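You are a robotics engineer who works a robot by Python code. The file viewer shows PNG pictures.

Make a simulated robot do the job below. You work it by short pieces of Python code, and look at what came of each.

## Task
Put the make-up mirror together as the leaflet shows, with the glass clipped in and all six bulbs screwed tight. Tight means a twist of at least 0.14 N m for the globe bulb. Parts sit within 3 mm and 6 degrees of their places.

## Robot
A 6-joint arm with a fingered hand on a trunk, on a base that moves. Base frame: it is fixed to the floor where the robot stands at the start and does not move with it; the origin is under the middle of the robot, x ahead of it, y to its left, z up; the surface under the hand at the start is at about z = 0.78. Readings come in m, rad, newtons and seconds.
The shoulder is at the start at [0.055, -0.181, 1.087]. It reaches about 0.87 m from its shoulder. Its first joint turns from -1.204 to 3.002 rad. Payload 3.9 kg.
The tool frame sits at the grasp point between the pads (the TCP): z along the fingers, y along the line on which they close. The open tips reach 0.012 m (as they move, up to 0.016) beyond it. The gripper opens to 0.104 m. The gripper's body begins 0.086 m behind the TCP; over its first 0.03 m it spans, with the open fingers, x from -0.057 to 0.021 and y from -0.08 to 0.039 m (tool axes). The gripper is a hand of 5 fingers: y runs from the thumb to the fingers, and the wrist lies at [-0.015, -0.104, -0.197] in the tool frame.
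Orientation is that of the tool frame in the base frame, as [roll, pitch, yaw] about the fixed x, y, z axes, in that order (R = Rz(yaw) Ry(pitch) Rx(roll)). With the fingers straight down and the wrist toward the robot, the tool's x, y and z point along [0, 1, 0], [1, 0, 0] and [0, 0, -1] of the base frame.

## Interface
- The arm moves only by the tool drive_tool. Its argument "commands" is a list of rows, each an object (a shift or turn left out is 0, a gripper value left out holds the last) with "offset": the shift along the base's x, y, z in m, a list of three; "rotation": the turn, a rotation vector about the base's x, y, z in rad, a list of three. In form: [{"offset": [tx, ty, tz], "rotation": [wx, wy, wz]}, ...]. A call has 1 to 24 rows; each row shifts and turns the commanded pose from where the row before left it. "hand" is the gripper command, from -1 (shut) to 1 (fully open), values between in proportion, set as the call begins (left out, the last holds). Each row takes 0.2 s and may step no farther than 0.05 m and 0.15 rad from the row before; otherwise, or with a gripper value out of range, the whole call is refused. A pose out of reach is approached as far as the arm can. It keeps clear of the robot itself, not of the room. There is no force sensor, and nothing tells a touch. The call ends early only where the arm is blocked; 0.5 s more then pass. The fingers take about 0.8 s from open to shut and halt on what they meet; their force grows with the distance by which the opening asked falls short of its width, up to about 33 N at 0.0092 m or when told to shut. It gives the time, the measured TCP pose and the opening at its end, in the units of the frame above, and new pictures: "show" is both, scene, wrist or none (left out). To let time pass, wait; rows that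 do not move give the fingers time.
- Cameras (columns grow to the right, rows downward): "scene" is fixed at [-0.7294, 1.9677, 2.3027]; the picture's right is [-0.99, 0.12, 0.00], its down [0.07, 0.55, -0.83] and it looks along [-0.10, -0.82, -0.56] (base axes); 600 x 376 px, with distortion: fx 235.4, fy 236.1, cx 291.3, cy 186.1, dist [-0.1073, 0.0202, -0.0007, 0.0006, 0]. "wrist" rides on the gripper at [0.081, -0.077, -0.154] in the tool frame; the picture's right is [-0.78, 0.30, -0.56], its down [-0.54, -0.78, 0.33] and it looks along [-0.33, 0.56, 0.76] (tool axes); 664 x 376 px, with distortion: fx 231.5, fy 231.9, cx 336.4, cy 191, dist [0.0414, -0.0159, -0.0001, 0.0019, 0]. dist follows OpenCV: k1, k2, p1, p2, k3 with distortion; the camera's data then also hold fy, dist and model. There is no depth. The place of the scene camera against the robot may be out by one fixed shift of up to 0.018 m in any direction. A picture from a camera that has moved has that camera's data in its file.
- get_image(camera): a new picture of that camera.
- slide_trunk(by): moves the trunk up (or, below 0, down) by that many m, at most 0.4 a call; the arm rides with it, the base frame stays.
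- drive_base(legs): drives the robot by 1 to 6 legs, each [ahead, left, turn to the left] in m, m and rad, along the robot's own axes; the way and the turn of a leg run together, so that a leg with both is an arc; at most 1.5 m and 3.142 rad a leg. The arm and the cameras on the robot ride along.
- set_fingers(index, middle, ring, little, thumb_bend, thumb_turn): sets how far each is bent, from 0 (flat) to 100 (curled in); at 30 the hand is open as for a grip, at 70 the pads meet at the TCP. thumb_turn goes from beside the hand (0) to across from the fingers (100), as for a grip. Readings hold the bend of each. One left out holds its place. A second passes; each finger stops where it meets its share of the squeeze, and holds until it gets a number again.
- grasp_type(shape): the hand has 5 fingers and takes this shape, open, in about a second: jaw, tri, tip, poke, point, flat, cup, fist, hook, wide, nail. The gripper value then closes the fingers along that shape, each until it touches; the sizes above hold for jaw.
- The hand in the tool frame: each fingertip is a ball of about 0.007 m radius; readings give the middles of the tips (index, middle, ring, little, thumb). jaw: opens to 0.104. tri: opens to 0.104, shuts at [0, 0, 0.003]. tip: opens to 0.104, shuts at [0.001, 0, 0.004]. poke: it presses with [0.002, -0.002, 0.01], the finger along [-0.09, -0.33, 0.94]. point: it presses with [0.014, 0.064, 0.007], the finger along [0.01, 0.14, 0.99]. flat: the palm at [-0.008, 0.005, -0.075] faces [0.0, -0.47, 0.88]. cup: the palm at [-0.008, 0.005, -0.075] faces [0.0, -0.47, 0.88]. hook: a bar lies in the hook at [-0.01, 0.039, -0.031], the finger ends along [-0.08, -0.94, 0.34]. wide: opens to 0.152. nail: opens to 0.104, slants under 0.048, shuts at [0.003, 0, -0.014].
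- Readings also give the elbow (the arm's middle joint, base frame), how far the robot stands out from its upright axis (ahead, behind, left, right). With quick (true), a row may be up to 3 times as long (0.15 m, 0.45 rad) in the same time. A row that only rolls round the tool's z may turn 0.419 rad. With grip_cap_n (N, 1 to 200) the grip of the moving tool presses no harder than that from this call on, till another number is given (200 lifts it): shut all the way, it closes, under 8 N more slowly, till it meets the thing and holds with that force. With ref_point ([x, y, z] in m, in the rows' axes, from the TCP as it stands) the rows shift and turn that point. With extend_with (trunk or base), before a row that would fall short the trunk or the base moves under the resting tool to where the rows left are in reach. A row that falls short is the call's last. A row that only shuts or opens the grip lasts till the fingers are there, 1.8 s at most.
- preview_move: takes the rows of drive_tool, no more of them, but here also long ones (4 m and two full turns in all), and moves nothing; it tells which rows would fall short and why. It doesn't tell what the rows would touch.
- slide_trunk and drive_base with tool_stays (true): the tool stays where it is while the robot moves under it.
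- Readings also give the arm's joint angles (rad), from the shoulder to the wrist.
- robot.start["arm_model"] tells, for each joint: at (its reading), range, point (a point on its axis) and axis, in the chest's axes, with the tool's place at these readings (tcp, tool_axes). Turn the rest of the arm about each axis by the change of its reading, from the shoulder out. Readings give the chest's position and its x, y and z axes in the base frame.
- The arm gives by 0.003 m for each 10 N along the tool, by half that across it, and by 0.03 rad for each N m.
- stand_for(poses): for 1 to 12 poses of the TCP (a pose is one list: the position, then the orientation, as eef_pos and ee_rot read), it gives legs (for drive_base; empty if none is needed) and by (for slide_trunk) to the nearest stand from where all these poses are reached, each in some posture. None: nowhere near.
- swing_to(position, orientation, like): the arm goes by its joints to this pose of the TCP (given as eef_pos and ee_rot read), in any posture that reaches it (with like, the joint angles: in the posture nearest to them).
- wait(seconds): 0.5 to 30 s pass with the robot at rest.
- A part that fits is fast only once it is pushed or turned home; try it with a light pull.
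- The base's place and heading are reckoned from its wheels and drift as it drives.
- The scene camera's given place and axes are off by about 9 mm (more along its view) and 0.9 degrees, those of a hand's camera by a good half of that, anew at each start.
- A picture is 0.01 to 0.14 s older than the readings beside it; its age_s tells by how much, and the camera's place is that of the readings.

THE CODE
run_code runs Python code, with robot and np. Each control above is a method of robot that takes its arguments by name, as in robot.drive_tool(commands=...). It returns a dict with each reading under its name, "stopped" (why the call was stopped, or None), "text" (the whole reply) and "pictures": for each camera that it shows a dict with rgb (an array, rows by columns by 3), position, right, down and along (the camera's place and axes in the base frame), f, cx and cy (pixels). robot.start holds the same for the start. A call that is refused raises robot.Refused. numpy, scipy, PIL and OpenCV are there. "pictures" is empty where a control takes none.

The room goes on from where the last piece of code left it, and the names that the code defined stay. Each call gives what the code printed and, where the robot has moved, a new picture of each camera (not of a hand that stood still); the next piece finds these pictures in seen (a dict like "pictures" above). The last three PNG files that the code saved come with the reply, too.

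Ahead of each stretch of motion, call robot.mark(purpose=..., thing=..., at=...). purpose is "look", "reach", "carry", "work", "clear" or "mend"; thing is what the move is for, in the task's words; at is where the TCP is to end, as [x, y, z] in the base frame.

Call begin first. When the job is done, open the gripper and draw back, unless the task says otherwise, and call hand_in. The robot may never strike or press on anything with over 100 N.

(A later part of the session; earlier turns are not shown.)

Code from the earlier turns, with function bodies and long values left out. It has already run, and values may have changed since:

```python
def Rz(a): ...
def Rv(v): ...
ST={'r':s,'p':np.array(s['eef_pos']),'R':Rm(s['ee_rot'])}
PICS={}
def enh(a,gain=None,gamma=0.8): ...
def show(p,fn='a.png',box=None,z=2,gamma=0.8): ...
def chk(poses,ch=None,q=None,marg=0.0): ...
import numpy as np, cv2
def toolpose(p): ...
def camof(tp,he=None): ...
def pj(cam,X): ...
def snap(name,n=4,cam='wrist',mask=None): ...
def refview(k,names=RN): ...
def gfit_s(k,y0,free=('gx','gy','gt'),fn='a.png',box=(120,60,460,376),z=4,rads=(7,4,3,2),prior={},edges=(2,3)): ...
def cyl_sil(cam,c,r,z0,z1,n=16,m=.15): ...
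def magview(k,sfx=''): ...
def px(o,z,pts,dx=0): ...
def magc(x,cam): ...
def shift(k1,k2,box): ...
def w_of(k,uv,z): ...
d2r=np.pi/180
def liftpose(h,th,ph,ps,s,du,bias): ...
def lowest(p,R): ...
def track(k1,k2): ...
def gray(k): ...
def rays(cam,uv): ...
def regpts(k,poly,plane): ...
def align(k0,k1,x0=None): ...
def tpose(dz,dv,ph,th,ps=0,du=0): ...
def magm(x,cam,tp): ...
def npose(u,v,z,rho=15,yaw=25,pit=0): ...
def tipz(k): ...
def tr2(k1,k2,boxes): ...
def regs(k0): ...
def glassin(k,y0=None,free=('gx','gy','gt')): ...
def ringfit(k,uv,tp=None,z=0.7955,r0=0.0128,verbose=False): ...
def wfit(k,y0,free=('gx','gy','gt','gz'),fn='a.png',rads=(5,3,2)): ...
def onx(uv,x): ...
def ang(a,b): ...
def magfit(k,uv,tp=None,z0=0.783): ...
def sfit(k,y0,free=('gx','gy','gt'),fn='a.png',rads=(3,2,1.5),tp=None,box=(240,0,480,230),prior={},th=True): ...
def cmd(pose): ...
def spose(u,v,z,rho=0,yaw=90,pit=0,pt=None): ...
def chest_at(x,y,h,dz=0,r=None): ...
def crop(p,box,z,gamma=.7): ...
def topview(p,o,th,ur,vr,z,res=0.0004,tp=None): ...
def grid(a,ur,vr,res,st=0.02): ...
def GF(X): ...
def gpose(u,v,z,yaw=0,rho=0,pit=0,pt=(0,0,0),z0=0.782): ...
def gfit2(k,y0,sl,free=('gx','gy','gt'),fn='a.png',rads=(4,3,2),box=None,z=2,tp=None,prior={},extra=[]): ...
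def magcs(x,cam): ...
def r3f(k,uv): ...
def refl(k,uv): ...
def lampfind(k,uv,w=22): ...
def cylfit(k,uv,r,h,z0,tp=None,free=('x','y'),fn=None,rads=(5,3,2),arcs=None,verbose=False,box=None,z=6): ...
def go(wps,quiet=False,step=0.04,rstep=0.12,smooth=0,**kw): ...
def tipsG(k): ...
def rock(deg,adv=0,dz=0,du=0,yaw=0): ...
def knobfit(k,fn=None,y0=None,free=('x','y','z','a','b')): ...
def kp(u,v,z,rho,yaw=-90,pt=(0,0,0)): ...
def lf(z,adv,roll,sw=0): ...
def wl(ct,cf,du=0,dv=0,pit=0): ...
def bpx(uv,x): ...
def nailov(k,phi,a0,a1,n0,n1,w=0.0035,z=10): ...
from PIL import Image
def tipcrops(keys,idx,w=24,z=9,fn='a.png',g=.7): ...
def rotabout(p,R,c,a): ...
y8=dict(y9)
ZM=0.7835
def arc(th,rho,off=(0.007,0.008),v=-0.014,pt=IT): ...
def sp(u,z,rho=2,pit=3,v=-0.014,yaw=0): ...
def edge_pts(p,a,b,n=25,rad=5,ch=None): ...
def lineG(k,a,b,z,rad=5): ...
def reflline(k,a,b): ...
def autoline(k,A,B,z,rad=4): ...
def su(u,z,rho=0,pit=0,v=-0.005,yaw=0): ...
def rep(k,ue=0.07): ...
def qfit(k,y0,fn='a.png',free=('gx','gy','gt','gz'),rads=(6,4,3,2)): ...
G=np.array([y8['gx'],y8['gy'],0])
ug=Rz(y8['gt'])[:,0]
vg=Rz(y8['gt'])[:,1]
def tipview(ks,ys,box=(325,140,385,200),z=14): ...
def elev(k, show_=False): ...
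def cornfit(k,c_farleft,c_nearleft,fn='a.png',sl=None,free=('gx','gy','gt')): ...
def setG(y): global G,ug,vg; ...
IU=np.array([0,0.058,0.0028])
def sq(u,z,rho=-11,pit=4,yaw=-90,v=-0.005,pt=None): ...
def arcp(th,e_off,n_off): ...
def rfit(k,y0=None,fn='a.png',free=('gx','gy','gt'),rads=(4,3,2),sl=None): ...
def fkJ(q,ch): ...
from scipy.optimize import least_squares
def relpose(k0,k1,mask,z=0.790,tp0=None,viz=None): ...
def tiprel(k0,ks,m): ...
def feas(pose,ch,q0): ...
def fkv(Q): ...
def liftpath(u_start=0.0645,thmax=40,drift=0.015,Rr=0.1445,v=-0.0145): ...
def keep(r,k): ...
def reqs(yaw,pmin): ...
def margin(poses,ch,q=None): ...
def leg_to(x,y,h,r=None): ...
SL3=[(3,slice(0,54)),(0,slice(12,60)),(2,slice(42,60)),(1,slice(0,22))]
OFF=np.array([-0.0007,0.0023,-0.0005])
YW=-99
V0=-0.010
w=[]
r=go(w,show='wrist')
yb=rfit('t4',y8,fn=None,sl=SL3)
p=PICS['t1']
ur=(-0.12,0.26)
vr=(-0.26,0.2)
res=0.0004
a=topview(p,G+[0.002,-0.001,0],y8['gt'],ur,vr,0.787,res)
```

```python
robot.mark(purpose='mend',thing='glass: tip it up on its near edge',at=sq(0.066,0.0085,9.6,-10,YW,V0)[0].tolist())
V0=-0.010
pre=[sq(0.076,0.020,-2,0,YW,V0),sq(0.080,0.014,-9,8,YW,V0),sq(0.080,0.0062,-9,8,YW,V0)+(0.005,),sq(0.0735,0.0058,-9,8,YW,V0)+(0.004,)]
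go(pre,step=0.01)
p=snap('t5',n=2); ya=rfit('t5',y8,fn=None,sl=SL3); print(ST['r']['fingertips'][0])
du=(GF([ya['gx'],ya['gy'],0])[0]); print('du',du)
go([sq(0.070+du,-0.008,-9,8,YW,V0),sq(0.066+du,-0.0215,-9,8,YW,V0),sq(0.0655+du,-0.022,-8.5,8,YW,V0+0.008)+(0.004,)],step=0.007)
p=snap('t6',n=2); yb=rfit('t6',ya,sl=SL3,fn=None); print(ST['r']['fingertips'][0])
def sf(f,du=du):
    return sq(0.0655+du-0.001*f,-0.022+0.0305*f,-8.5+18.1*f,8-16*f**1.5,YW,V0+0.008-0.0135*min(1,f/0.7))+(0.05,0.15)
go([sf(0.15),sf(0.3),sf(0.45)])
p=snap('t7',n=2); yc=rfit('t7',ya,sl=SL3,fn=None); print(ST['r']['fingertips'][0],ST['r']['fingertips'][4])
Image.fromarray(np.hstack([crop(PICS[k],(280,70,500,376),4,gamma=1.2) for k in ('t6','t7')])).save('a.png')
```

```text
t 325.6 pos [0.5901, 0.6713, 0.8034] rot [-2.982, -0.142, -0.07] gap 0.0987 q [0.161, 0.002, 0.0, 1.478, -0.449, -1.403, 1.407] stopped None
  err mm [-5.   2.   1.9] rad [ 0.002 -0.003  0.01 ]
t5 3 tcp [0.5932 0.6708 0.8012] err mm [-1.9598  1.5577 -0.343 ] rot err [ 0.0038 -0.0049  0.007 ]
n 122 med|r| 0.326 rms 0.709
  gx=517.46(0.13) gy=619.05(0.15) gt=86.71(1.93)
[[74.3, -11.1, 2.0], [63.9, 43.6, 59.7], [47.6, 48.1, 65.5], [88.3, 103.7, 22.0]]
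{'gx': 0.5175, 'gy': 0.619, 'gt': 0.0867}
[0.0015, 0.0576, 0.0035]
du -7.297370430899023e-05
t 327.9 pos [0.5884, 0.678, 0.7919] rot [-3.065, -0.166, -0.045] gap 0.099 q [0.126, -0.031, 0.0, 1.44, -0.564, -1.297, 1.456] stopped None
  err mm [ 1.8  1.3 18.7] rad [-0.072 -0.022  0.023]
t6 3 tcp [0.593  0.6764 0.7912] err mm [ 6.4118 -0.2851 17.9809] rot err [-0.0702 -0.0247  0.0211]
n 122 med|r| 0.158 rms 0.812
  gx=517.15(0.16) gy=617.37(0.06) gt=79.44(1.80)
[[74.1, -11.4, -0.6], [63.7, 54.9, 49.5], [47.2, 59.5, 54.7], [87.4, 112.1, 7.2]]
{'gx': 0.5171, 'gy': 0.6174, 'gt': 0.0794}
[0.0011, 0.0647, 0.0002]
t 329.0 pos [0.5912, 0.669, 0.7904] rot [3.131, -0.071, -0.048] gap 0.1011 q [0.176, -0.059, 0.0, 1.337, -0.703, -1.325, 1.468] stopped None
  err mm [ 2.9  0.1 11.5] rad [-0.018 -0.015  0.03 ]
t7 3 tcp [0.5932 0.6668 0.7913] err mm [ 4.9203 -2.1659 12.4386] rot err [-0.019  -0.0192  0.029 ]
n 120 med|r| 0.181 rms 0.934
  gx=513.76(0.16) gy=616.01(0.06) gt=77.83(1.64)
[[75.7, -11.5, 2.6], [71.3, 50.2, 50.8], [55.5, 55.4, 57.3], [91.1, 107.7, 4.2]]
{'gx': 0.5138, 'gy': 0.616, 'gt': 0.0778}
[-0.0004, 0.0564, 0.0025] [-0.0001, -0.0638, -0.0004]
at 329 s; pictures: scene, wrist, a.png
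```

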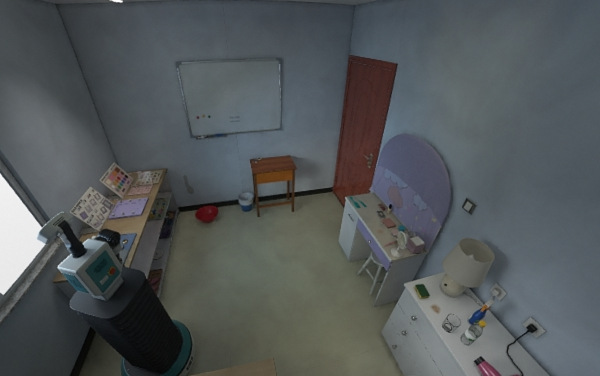

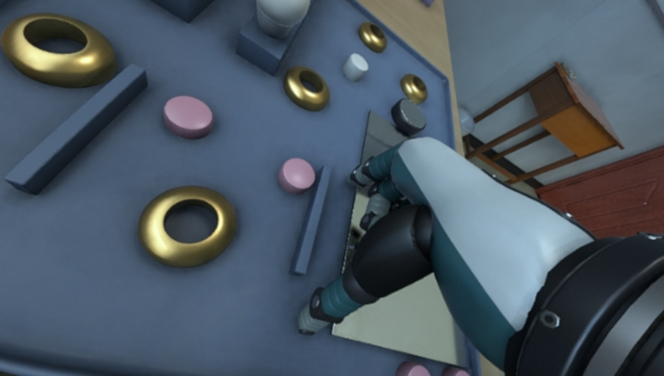

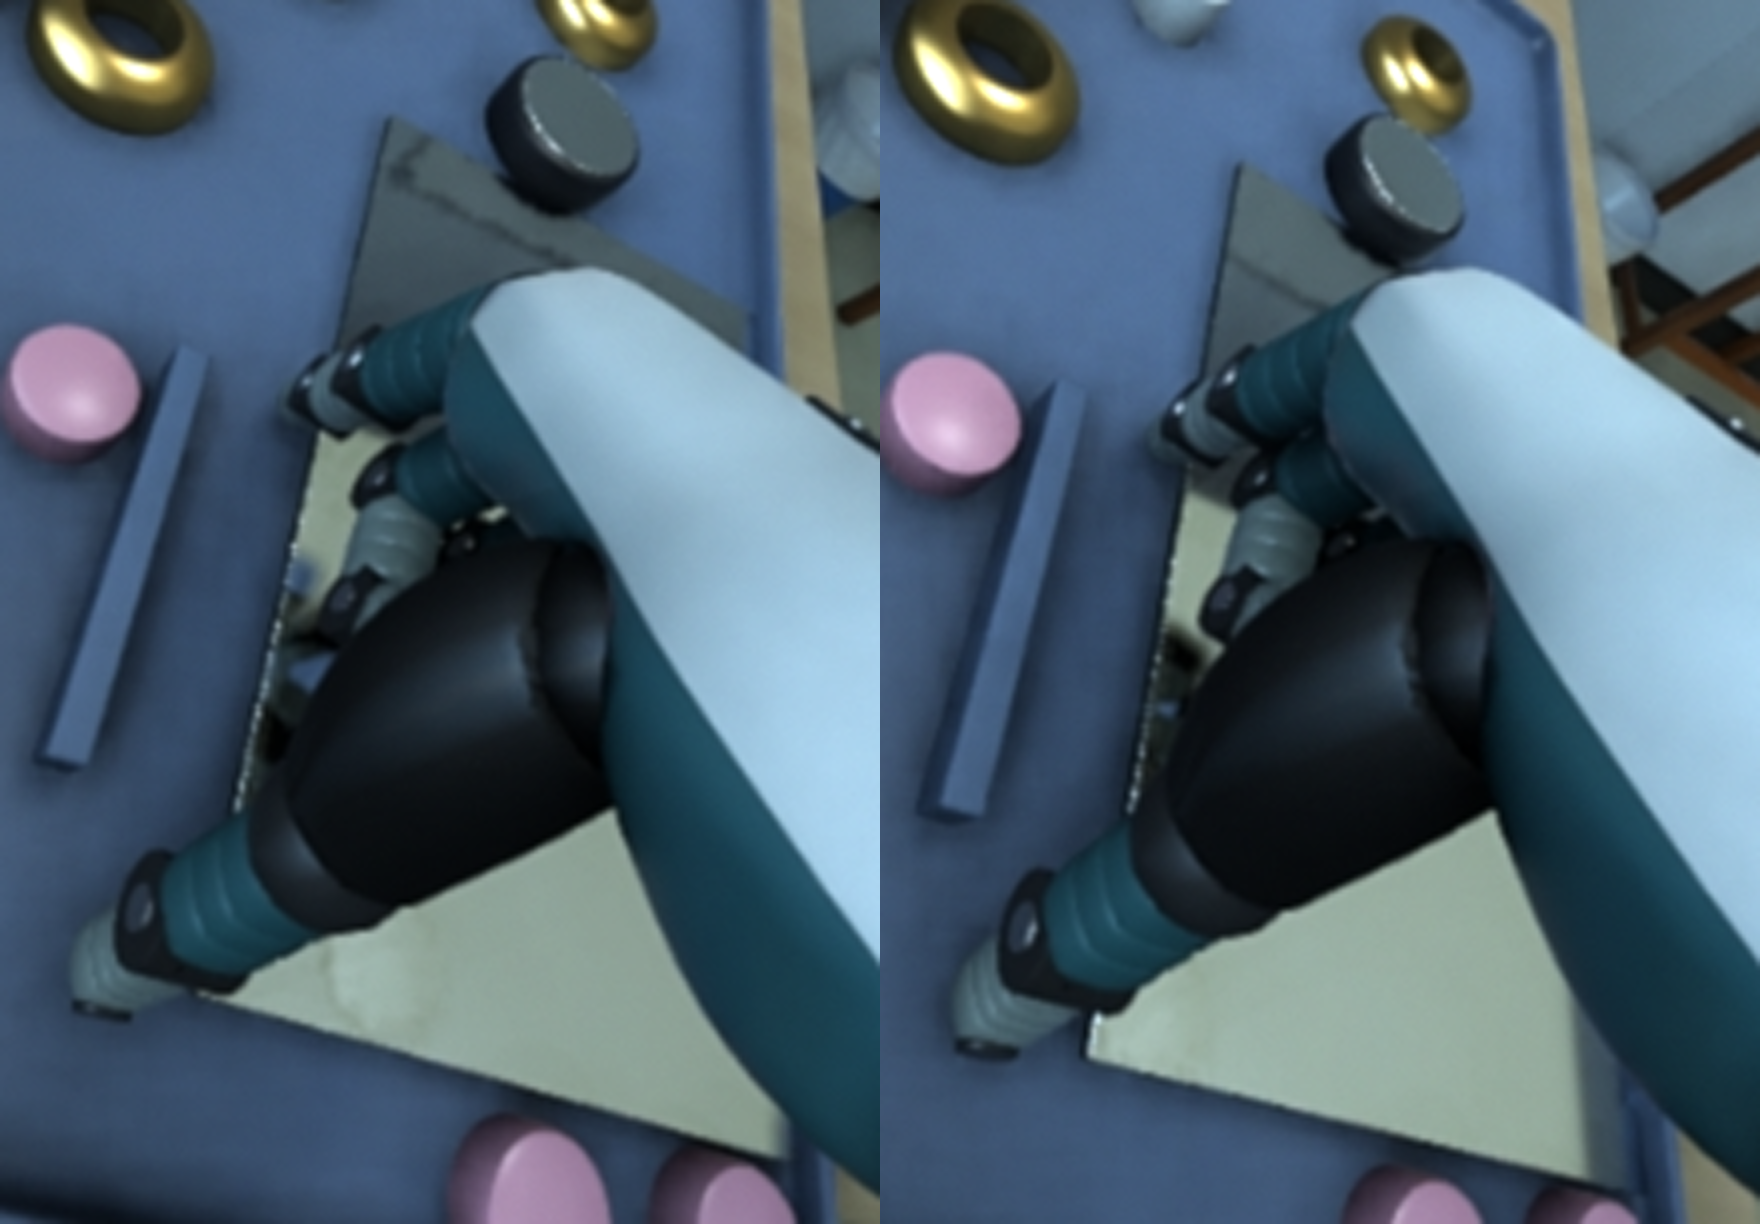

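```python
def ceilview(k,th=0,xr=(-1.2,0.9),yr=(-1.6,1.2),res=0.004,zc=2.65):
    p=PICS[k]; cam=camof(toolpose(p)); X,Y=np.meshgrid(np.arange(xr[0],xr[1],res),np.arange(yr[1],yr[0],-res)); P=np.stack([X,Y,0*X+zc],-1).reshape(-1,3)
    n=Rv(-th*d2r*vg)@np.array([0,0,1.]); o=G-0.07*ug+[0,0,y8['gz']]; Pm=P-2*np.outer((P-o)@n,n)
    uv=pj(cam,Pm).reshape(*X.shape,2).astype(np.float32); return cv2.remap(p['rgb'].astype(np.float32),uv[...,0],uv[...,1],cv2.INTER_CUBIC)
ims=[]
for k in ('t6','t7','t3','t2'):
    a=ceilview(k,xr=(-0.3,0.7),yr=(0.1,1.3),res=0.0025).mean(2); ref=np.median(a[(a>np.percentile(a,60))]); a=np.clip((a/ref-0.85)/0.22,0,1)*255
    a=cv2.cvtColor(a.astype(np.uint8),cv2.COLOR_GRAY2RGB); a[::40,::4]=[255,0,0]; a[::4,::40]=[255,0,0]; ims.append(a)
Image.fromarray(np.hstack(ims)).save('a.png')
```

```text
at 329 s; pictures: a.png
```

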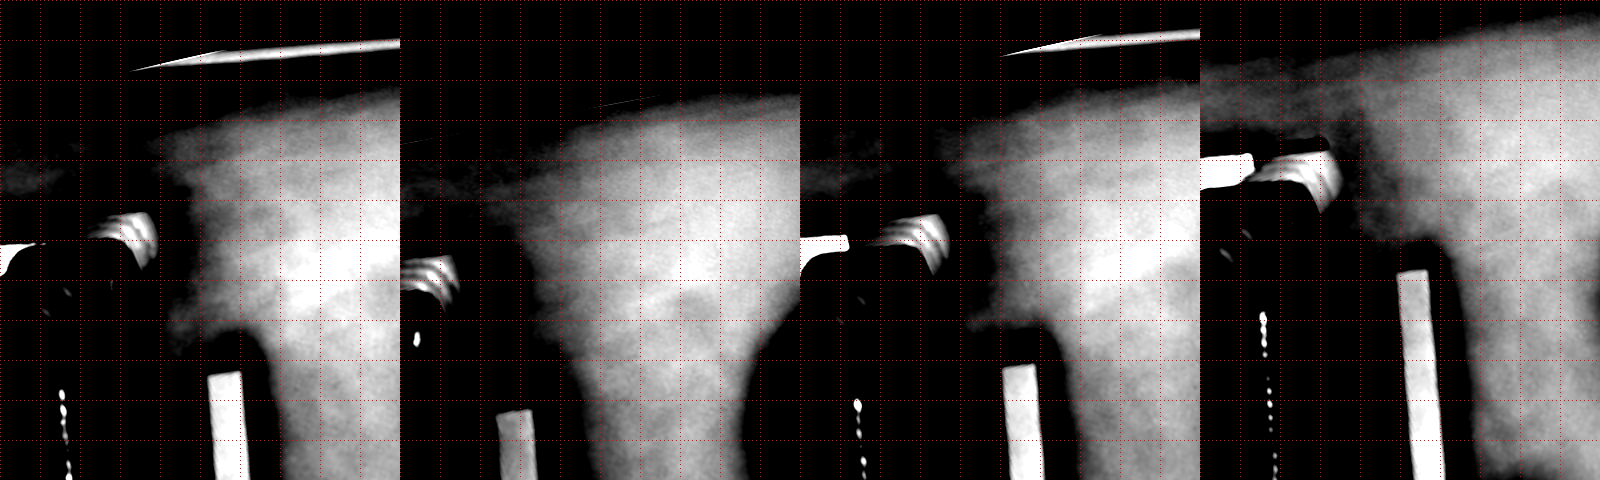

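```python
import inspect
a=np.vstack([crop(PICS['t6'],(130,40,664,376),2),crop(PICS['t7'],(130,40,664,376),2)])
Image.fromarray(a).save('a.png')
c6=ceilview('t6',xr=(-1.6,0.9),yr=(-1.2,1.8),res=0.005); c7=ceilview('t7',xr=(-1.6,0.9),yr=(-1.2,1.8),res=0.005)
Image.fromarray(enh(np.hstack([c6,c7]),gamma=0.8)).save('b.png')
```

```text
at 329 s; pictures: a.png, b.png
```

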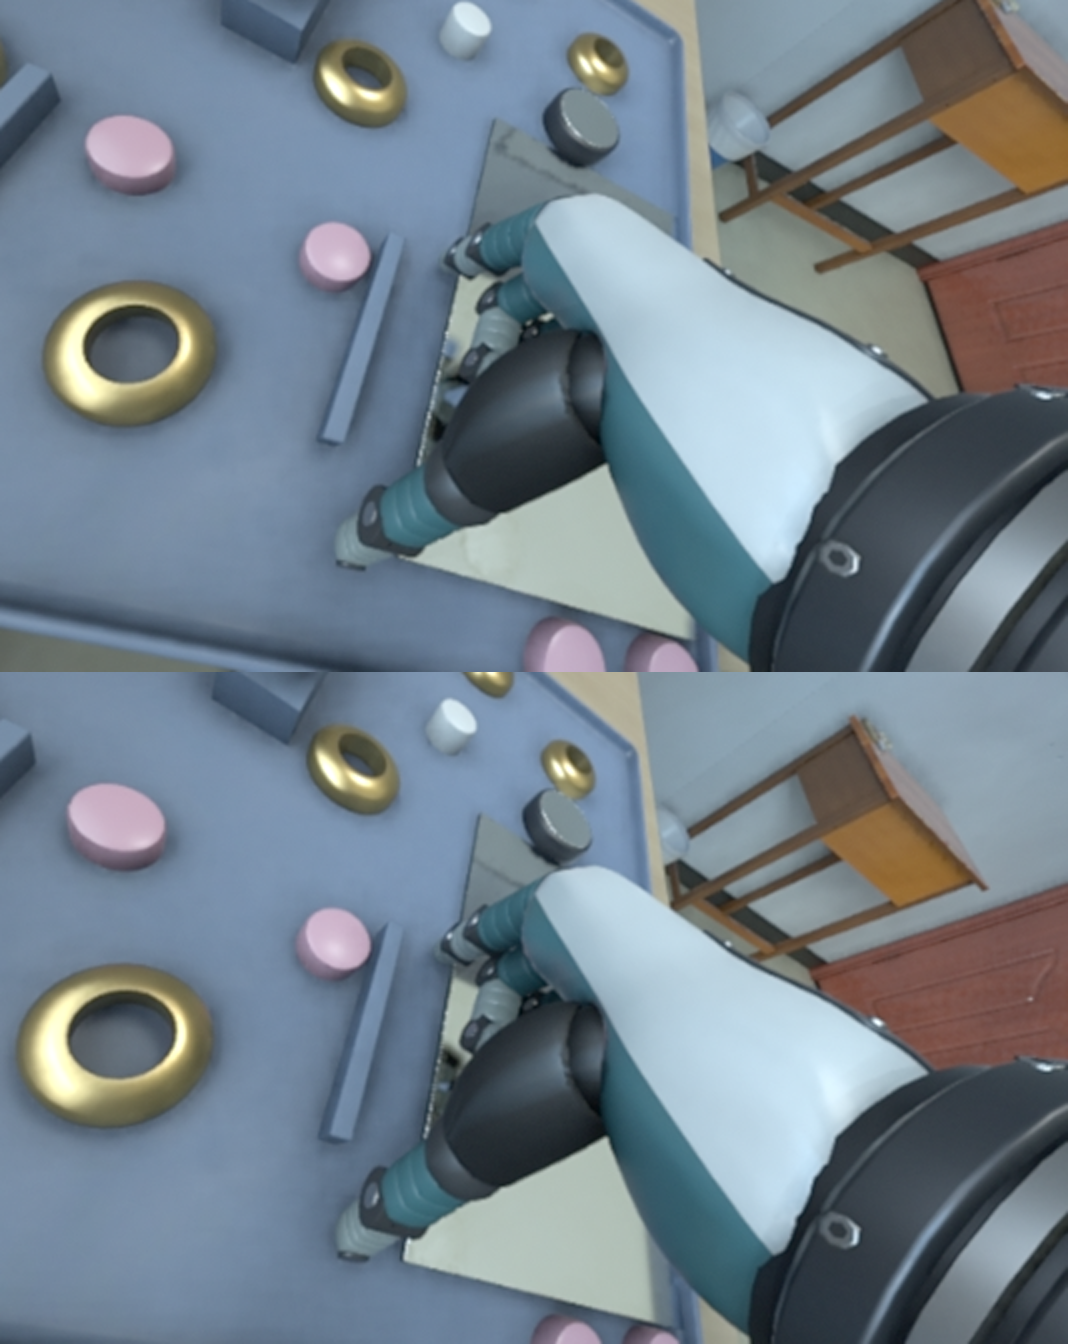

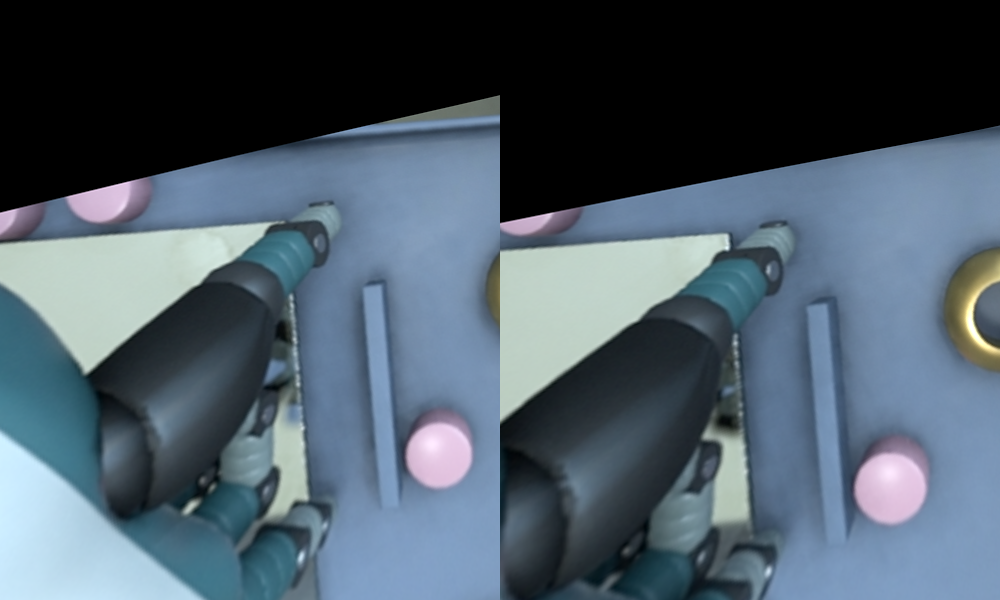

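```python
c6=ceilview('t6',xr=(-1.2,0.0),yr=(0.2,0.9),res=0.002); c7=ceilview('t7',xr=(-1.2,0.0),yr=(0.2,0.9),res=0.002)
def st(c):
    g=c.mean(2); m=np.median(g[g>np.percentile(g,70)]); return np.clip((g-m)*8+160,0,255).astype(np.uint8)
Image.fromarray(np.vstack([st(c6),st(c7)])).save('a.png')
r=ST['r']; print(r['text'])
```

```text
time: 329.0
eef_pos: [0.5912, 0.669, 0.7904]
ee_rot: [3.131, -0.071, -0.048]
finger_gap: 0.1011
shape: tip
bend: [32.0, 93.0, 95.0, 96.0, 25.0, 98.0]
fingertips: [[-0.0004, 0.0564, 0.0025], [-0.0089, -0.0037, -0.0471], [-0.0247, -0.0068, -0.0549], [-0.0357, -0.0081, -0.0611], [-0.0001, -0.0638, -0.0004]]
joint angles: [0.176, -0.059, 0.0, 1.337, -0.703, -1.325, 1.468]
elbow: [0.2892, 0.9047, 0.9998]
joints allow a turn about the tool's z of: [1.571, -3.84]
trunk travel left (down, up): [-0.42, 0.037]
robot x, y, heading: [0.2421, 1.0898, -0.293]
stands out: [0.481, 0.298, 0.297, 0.367]
chest position: [0.2139, 1.0964, 1.3173]
chest axes: [[0.9576, -0.2879, -0.0047], [0.2879, 0.9577, 0.0005], [0.0044, -0.0018, 1.0]]
at 329 s; pictures: a.png
```

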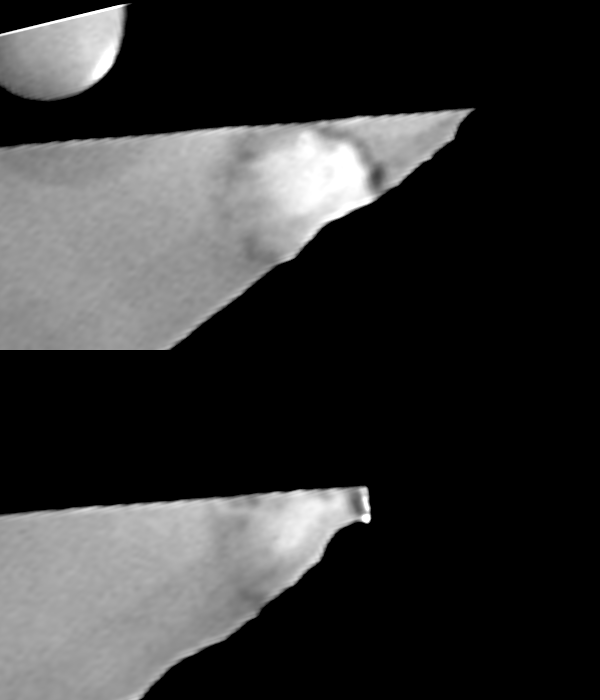

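```python
robot.mark(purpose='mend',thing='glass',at=[float(a) for a in sf(0.8)[0]])
r=go([sf(0.62)],show='wrist'); snap('t8')
r=go([sf(0.8)],show='wrist'); snap('t9')
def tipG(k):
    p=PICS[k]; t,R=toolpose(p); ft=np.array(p['r']['fingertips'])
    return [np.round((GF(t+R@f)-[0,0,ZM])*1000,1) for f in (ft[0],ft[4])]
for k in ('t5','t6','t7','t8','t9'): print(k,tipG(k))
a=np.vstack([crop(PICS['t8'],(130,40,664,376),2),crop(PICS['t9'],(130,40,664,376),2)])
Image.fromarray(a).save('a.png')
```

```text
t 329.7 pos [0.5897, 0.6688, 0.7909] rot [3.11, -0.013, -0.054] gap 0.0996 q [0.209, -0.07, 0.0, 1.286, -0.742, -1.361, 1.459] stopped None
  err mm [1.2 3.1 9.9] rad [ 0.015 -0.011  0.025]
t8 5 tcp [0.5927 0.6674 0.79  ] err mm [4.2158 1.7071 9.0365] rot err [ 0.0159 -0.0171  0.0238]
t 330.4 pos [0.589, 0.6701, 0.7935] rot [3.073, 0.051, -0.05] gap 0.0997 q [0.241, -0.084, 0.0, 1.23, -0.803, -1.393, 1.443] stopped None
  err mm [ 0.7  6.  10.4] rad [ 0.035 -0.011  0.027]
t9 5 tcp [0.5926 0.6683 0.7929] err mm [4.2891 4.2129 9.7688] rot err [ 0.0355 -0.0147  0.0277]
t5 [array([ 74.3, -10.4,   5.3]), array([ 87.3, 104.5,  25.3])]
t6 [array([ 73.6, -12.9,   2.7]), array([ 86.7, 110.6,  10.5])]
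t7 [array([ 71.7, -14.2,   5.9]), array([ 87.1, 105. ,   7.5])]
t8 [array([ 70.6, -10.4,   4.6]), array([ 84.4, 106.3,   5.1])]
t9 [array([ 70.5, -10.5,   8.5]), array([ 85.4, 106.2,   5.3])]
at 330 s; pictures: scene, wrist, a.png
```

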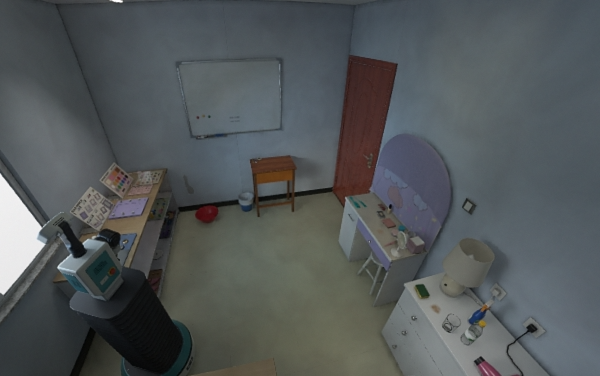

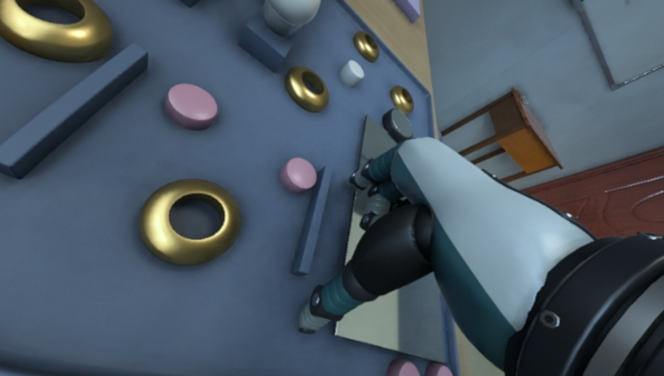

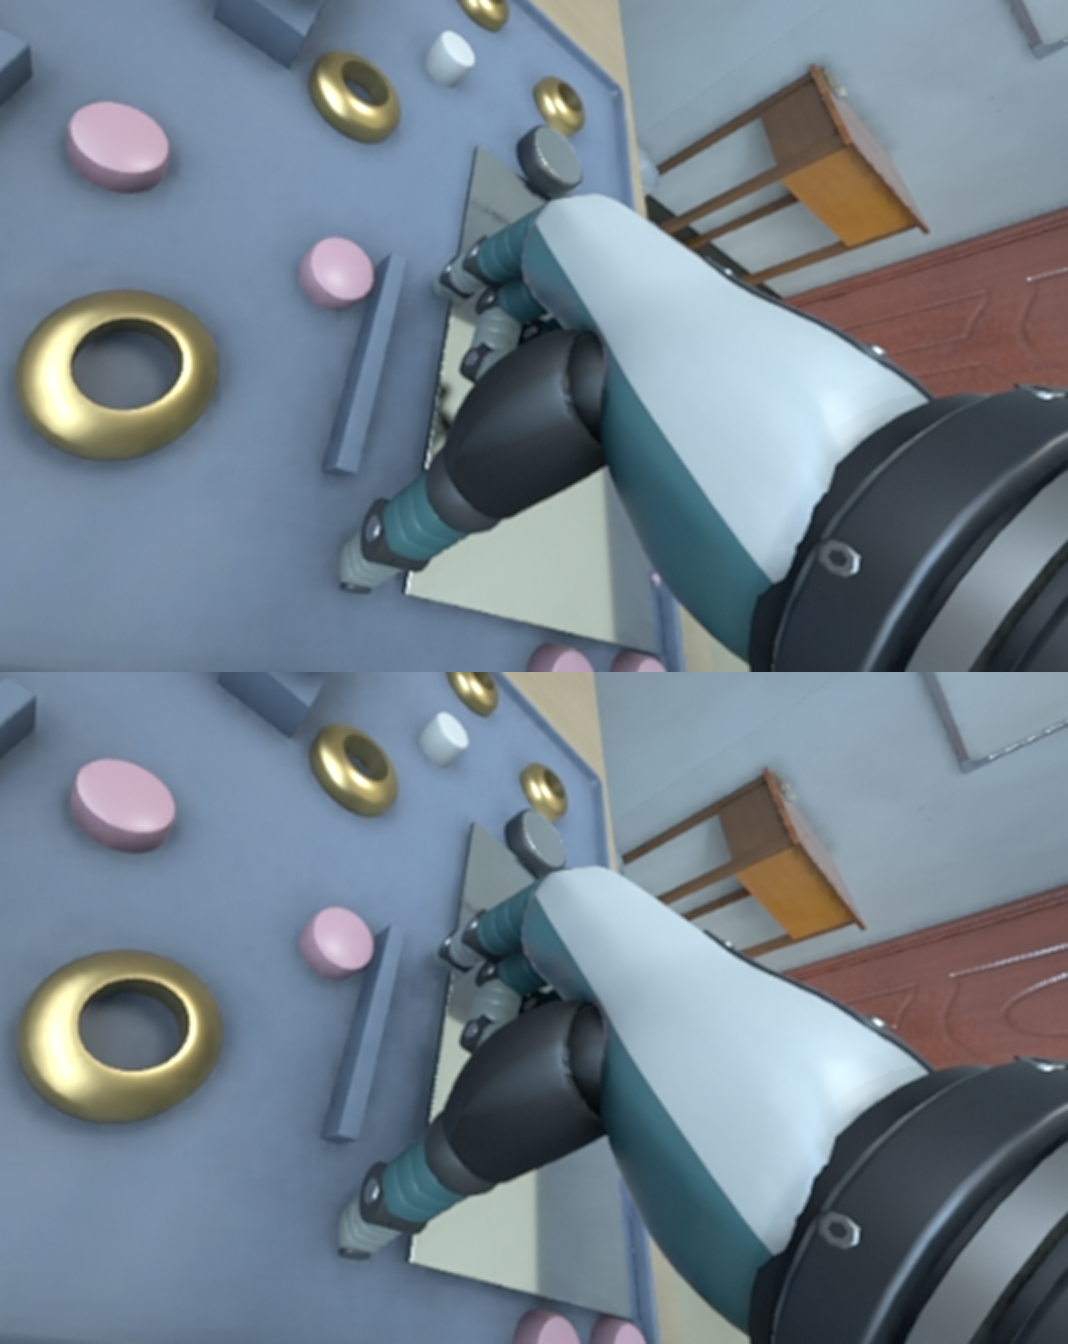

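```python
def px(x,y,second=False): return (130+x/2,40+(y-(672 if second else 0))/2)
print('t8',reflline('t8',px(603,530),px(618,625)))
print('t9',reflline('t9',px(538,1185,1),px(540,1278,1)))
for k in ('t7','t8','t9'):
    cam=camof(toolpose(PICS[k])); print(k,GF(cam[0]))
cs=[ceilview(k,xr=(-1.8,0.4),yr=(-0.6,1.0),res=0.005) for k in ('t6','t7','t8','t9')]
Image.fromarray(enh(np.vstack([np.hstack(cs[:2]),np.hstack(cs[2:])]),gamma=0.9)).save('a.png')
```

```text
t8 (array([0.1648, 0.1156, 0.154 ]), np.float64(36.9683930646251), np.float64(-178.15686513731978))
t9 (array([0.1747, 0.1213, 0.1483]), np.float64(39.78964860904118), np.float64(-178.1786844184571))
t7 [0.1557 0.1138 0.9477]
t8 [0.1648 0.1156 0.9408]
t9 [0.1747 0.1213 0.9351]
at 330 s; pictures: a.png
```

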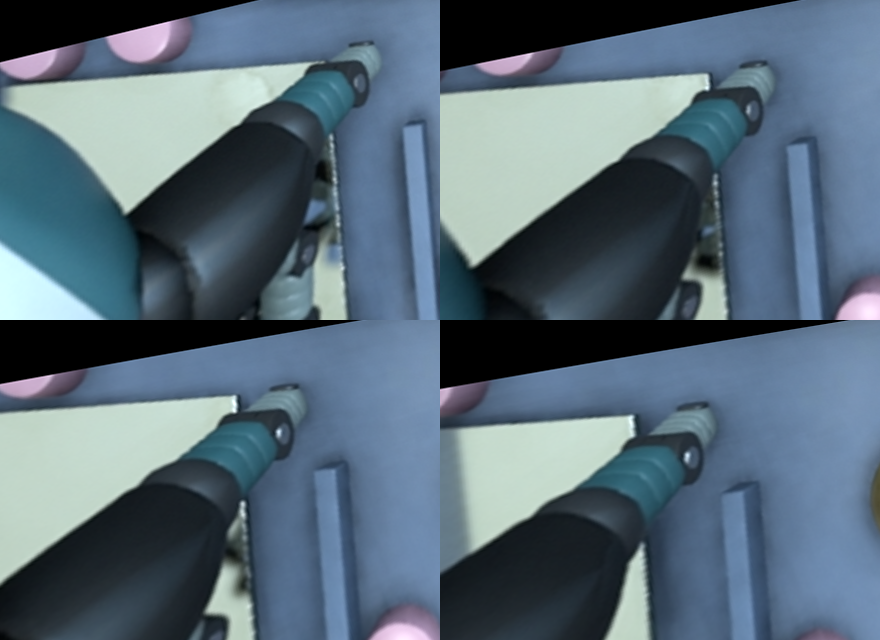

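```python
TU=np.array([0,-0.060,0.002])
p8,R8=sf(0.8)[:2]
I8=GF(p8+OFF+R8@IU)-[0,0,ZM]; T8=GF(p8+OFF+R8@TU)-[0,0,ZM]; print(du,I8,T8)
pit8=8-16*0.8**1.5
def sp(dz,pit,extra=0.0,dT=0.0):
    h=0.0035+dz+0.007*np.sin(min(32,pit8-pit)*d2r)
    uI=I8[0]-(0.1445-np.sqrt(0.1445**2-h**2))-extra
    def f(x):
        p,R=sq(uI,I8[2]+dz,x[0],pit,x[1],I8[1]); T=GF(p+OFF+R@TU)-[0,0,ZM]
        return [T[0]-(T8[0]+0.006*(pit8-pit)*d2r),T[2]-(T8[2]+dT)]
    x=least_squares(f,[8,-99]).x
    return sq(uI,I8[2]+dz,x[0],pit,x[1],I8[1])+(0.05,0.09),x
for a in ((0,pit8),(0.003,-9),(0.006,-15),(0.012,-25),(0.018,-33)): print(a,sp(*a)[1])
robot.mark(purpose='mend',thing='glass',at=[float(a) for a in sp(0.006,-15)[0][0]])
r=go([sp(0.003,-8)[0],sp(0.006,-15,0.0005)[0]],show='wrist'); snap('u1'); print(tipG('u1'))
Image.fromarray(crop(PICS['u1'],(130,40,664,376),2)).save('a.png')
```

```text
-7.297370430899023e-05 [ 0.0646 -0.0155  0.0024] [ 0.0823  0.1006 -0.0091]
(0, -3.448668044798925) [  5.98   -99.0209]
(0.003, -9) [   7.5234 -100.1843]
(0.006, -15) [   9.2084 -101.8241]
(0.012, -25) [  13.0693 -105.9349]
(0.018, -33) [  17.7169 -111.2328]
t 331.5 pos [0.5904, 0.6704, 0.7962] rot [3.026, 0.256, -0.113] gap 0.0972 q [0.387, -0.099, 0.0, 0.99, -0.88, -1.529, 1.443] stopped None
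  err mm [ 1.5  6.8 10.1] rad [ 0.043 -0.011  0.008]
u1 4 tcp [0.5908 0.6686 0.7956] err mm [1.8428 4.9431 9.4877] rot err [ 0.0473 -0.0135  0.0131]
[array([ 67.2, -13.1,  16.4]), array([ 83.5, 106.5,   5.8])]
at 336 s; pictures: scene, wrist, a.png
```

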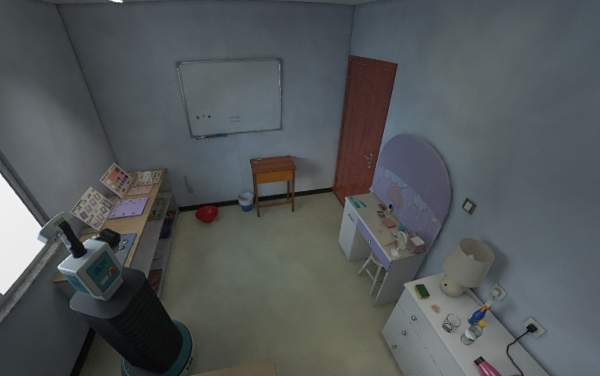

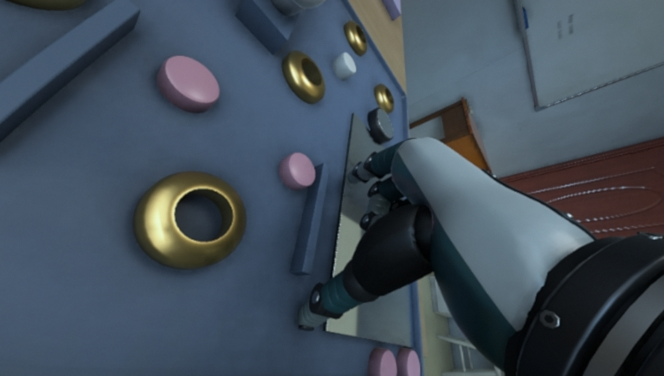

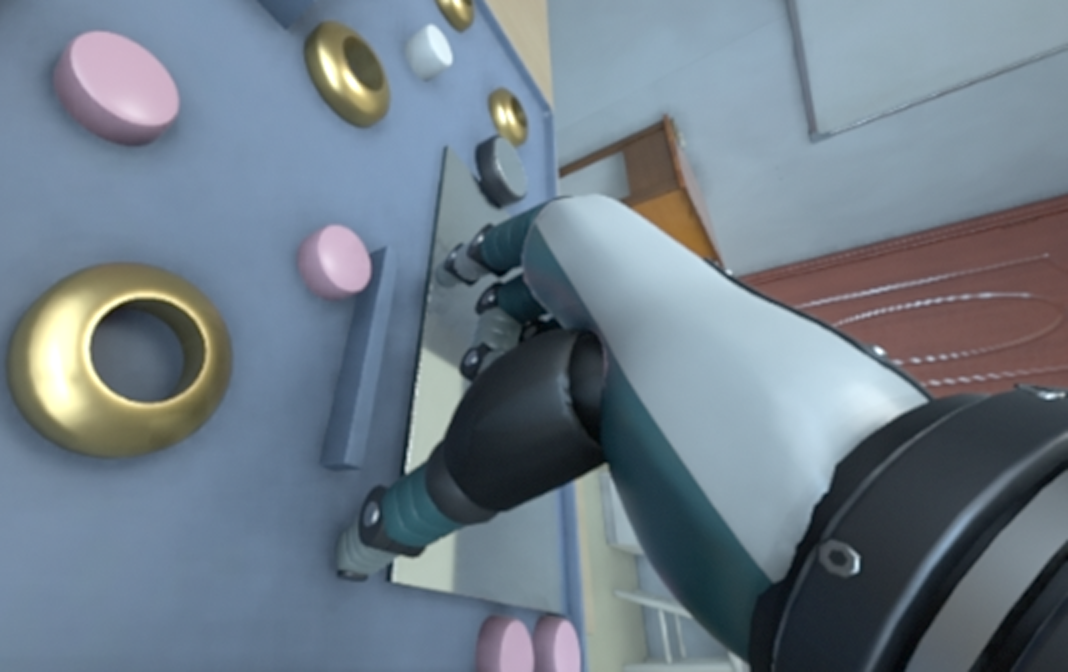

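```python
print('u1',reflline('u1',px(457,528),px(455,585)), reflline('u1',px(462,385),px(460,410)))
print(ST['r']['text'])
for k in ('t6','t7','t8','t9','u1'):
    y=rfit(k,y8,fn=f'f_{k}.png',sl=SL3); g=np.array([y['gx'],y['gy'],0]); print(k,(GF(g)[:2]*1000).round(1))
```

```text
u1 (array([0.2042, 0.1172, 0.1267]), np.float64(36.006721641138526), np.float64(-173.1452077310981)) (array([0.2042, 0.1172, 0.1267]), np.float64(46.26601322444069), np.float64(-30.876709816803487))
time: 331.5
eef_pos: [0.5904, 0.6704, 0.7962]
ee_rot: [3.026, 0.256, -0.113]
finger_gap: 0.0972
shape: tip
bend: [31.0, 93.0, 95.0, 96.0, 30.0, 99.0]
fingertips: [[-0.0002, 0.0578, 0.002], [-0.0089, -0.0037, -0.0471], [-0.0247, -0.0068, -0.0549], [-0.0357, -0.0081, -0.0611], [-0.0033, -0.0634, 0.0004]]
joint angles: [0.387, -0.099, 0.0, 0.99, -0.88, -1.529, 1.443]
elbow: [0.3542, 0.9031, 1.0244]
joints allow a turn about the tool's z of: [0.524, -3.142]
trunk travel left (down, up): [-0.42, 0.037]
robot x, y, heading: [0.2421, 1.0899, -0.293]
stands out: [0.506, 0.298, 0.297, 0.369]
chest position: [0.2129, 1.0978, 1.3176]
chest axes: [[0.9577, -0.2876, -0.0037], [0.2876, 0.9578, -0.0004], [0.0037, -0.0007, 1.0]]
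n 122 med|r| 0.155 rms 0.813
  gx=517.14(0.16) gy=617.37(0.06) gt=79.43(1.80)
[[74.1, -11.4, -0.6], [63.7, 54.9, 49.5], [47.2, 59.5, 54.7], [87.4, 112.1, 7.2]]
{'gx': 0.5171, 'gy': 0.6174, 'gt': 0.0794}
t6 [-0.5 -1.6]
n 121 med|r| 0.233 rms 1.043
  gx=513.85(0.17) gy=616.02(0.06) gt=78.33(1.77)
[[75.6, -11.6, 2.6], [71.3, 50.2, 50.8], [55.5, 55.4, 57.3], [91.1, 107.7, 4.2]]
{'gx': 0.5139, 'gy': 0.616, 'gt': 0.0783}
t7 [-3.9 -2.7]
n 124 med|r| 0.14 rms 0.93
  gx=515.25(0.13) gy=618.23(0.06) gt=76.41(1.45)
[[72.9, -9.7, 1.3], [72.0, 49.5, 50.0], [56.6, 54.9, 57.4], [86.6, 107.1, 1.8]]
{'gx': 0.5152, 'gy': 0.6182, 'gt': 0.0764}
t8 [-2.3 -0.6]
n 108 med|r| 0.211 rms 0.948
  gx=516.42(0.27) gy=617.65(0.06) gt=71.96(1.87)
[[71.8, -8.8, 5.2], [73.8, 52.7, 53.2], [58.9, 58.2, 61.5], [86.0, 108.0, 2.0]]
{'gx': 0.5164, 'gy': 0.6177, 'gt': 0.072}
t9 [-1.2 -1.3]
n 133 med|r| 0.177 rms 1.25
  gx=517.40(0.19) gy=617.22(0.07) gt=77.25(1.85)
[[67.4, -11.3, 13.1], [81.7, 53.7, 55.9], [69.3, 60.0, 67.1], [83.7, 108.4, 2.5]]
{'gx': 0.5174, 'gy': 0.6172, 'gt': 0.0773}
u1 [-0.3 -1.8]
at 336 s; pictures: f_t8.png, f_t9.png, f_u1.png
```

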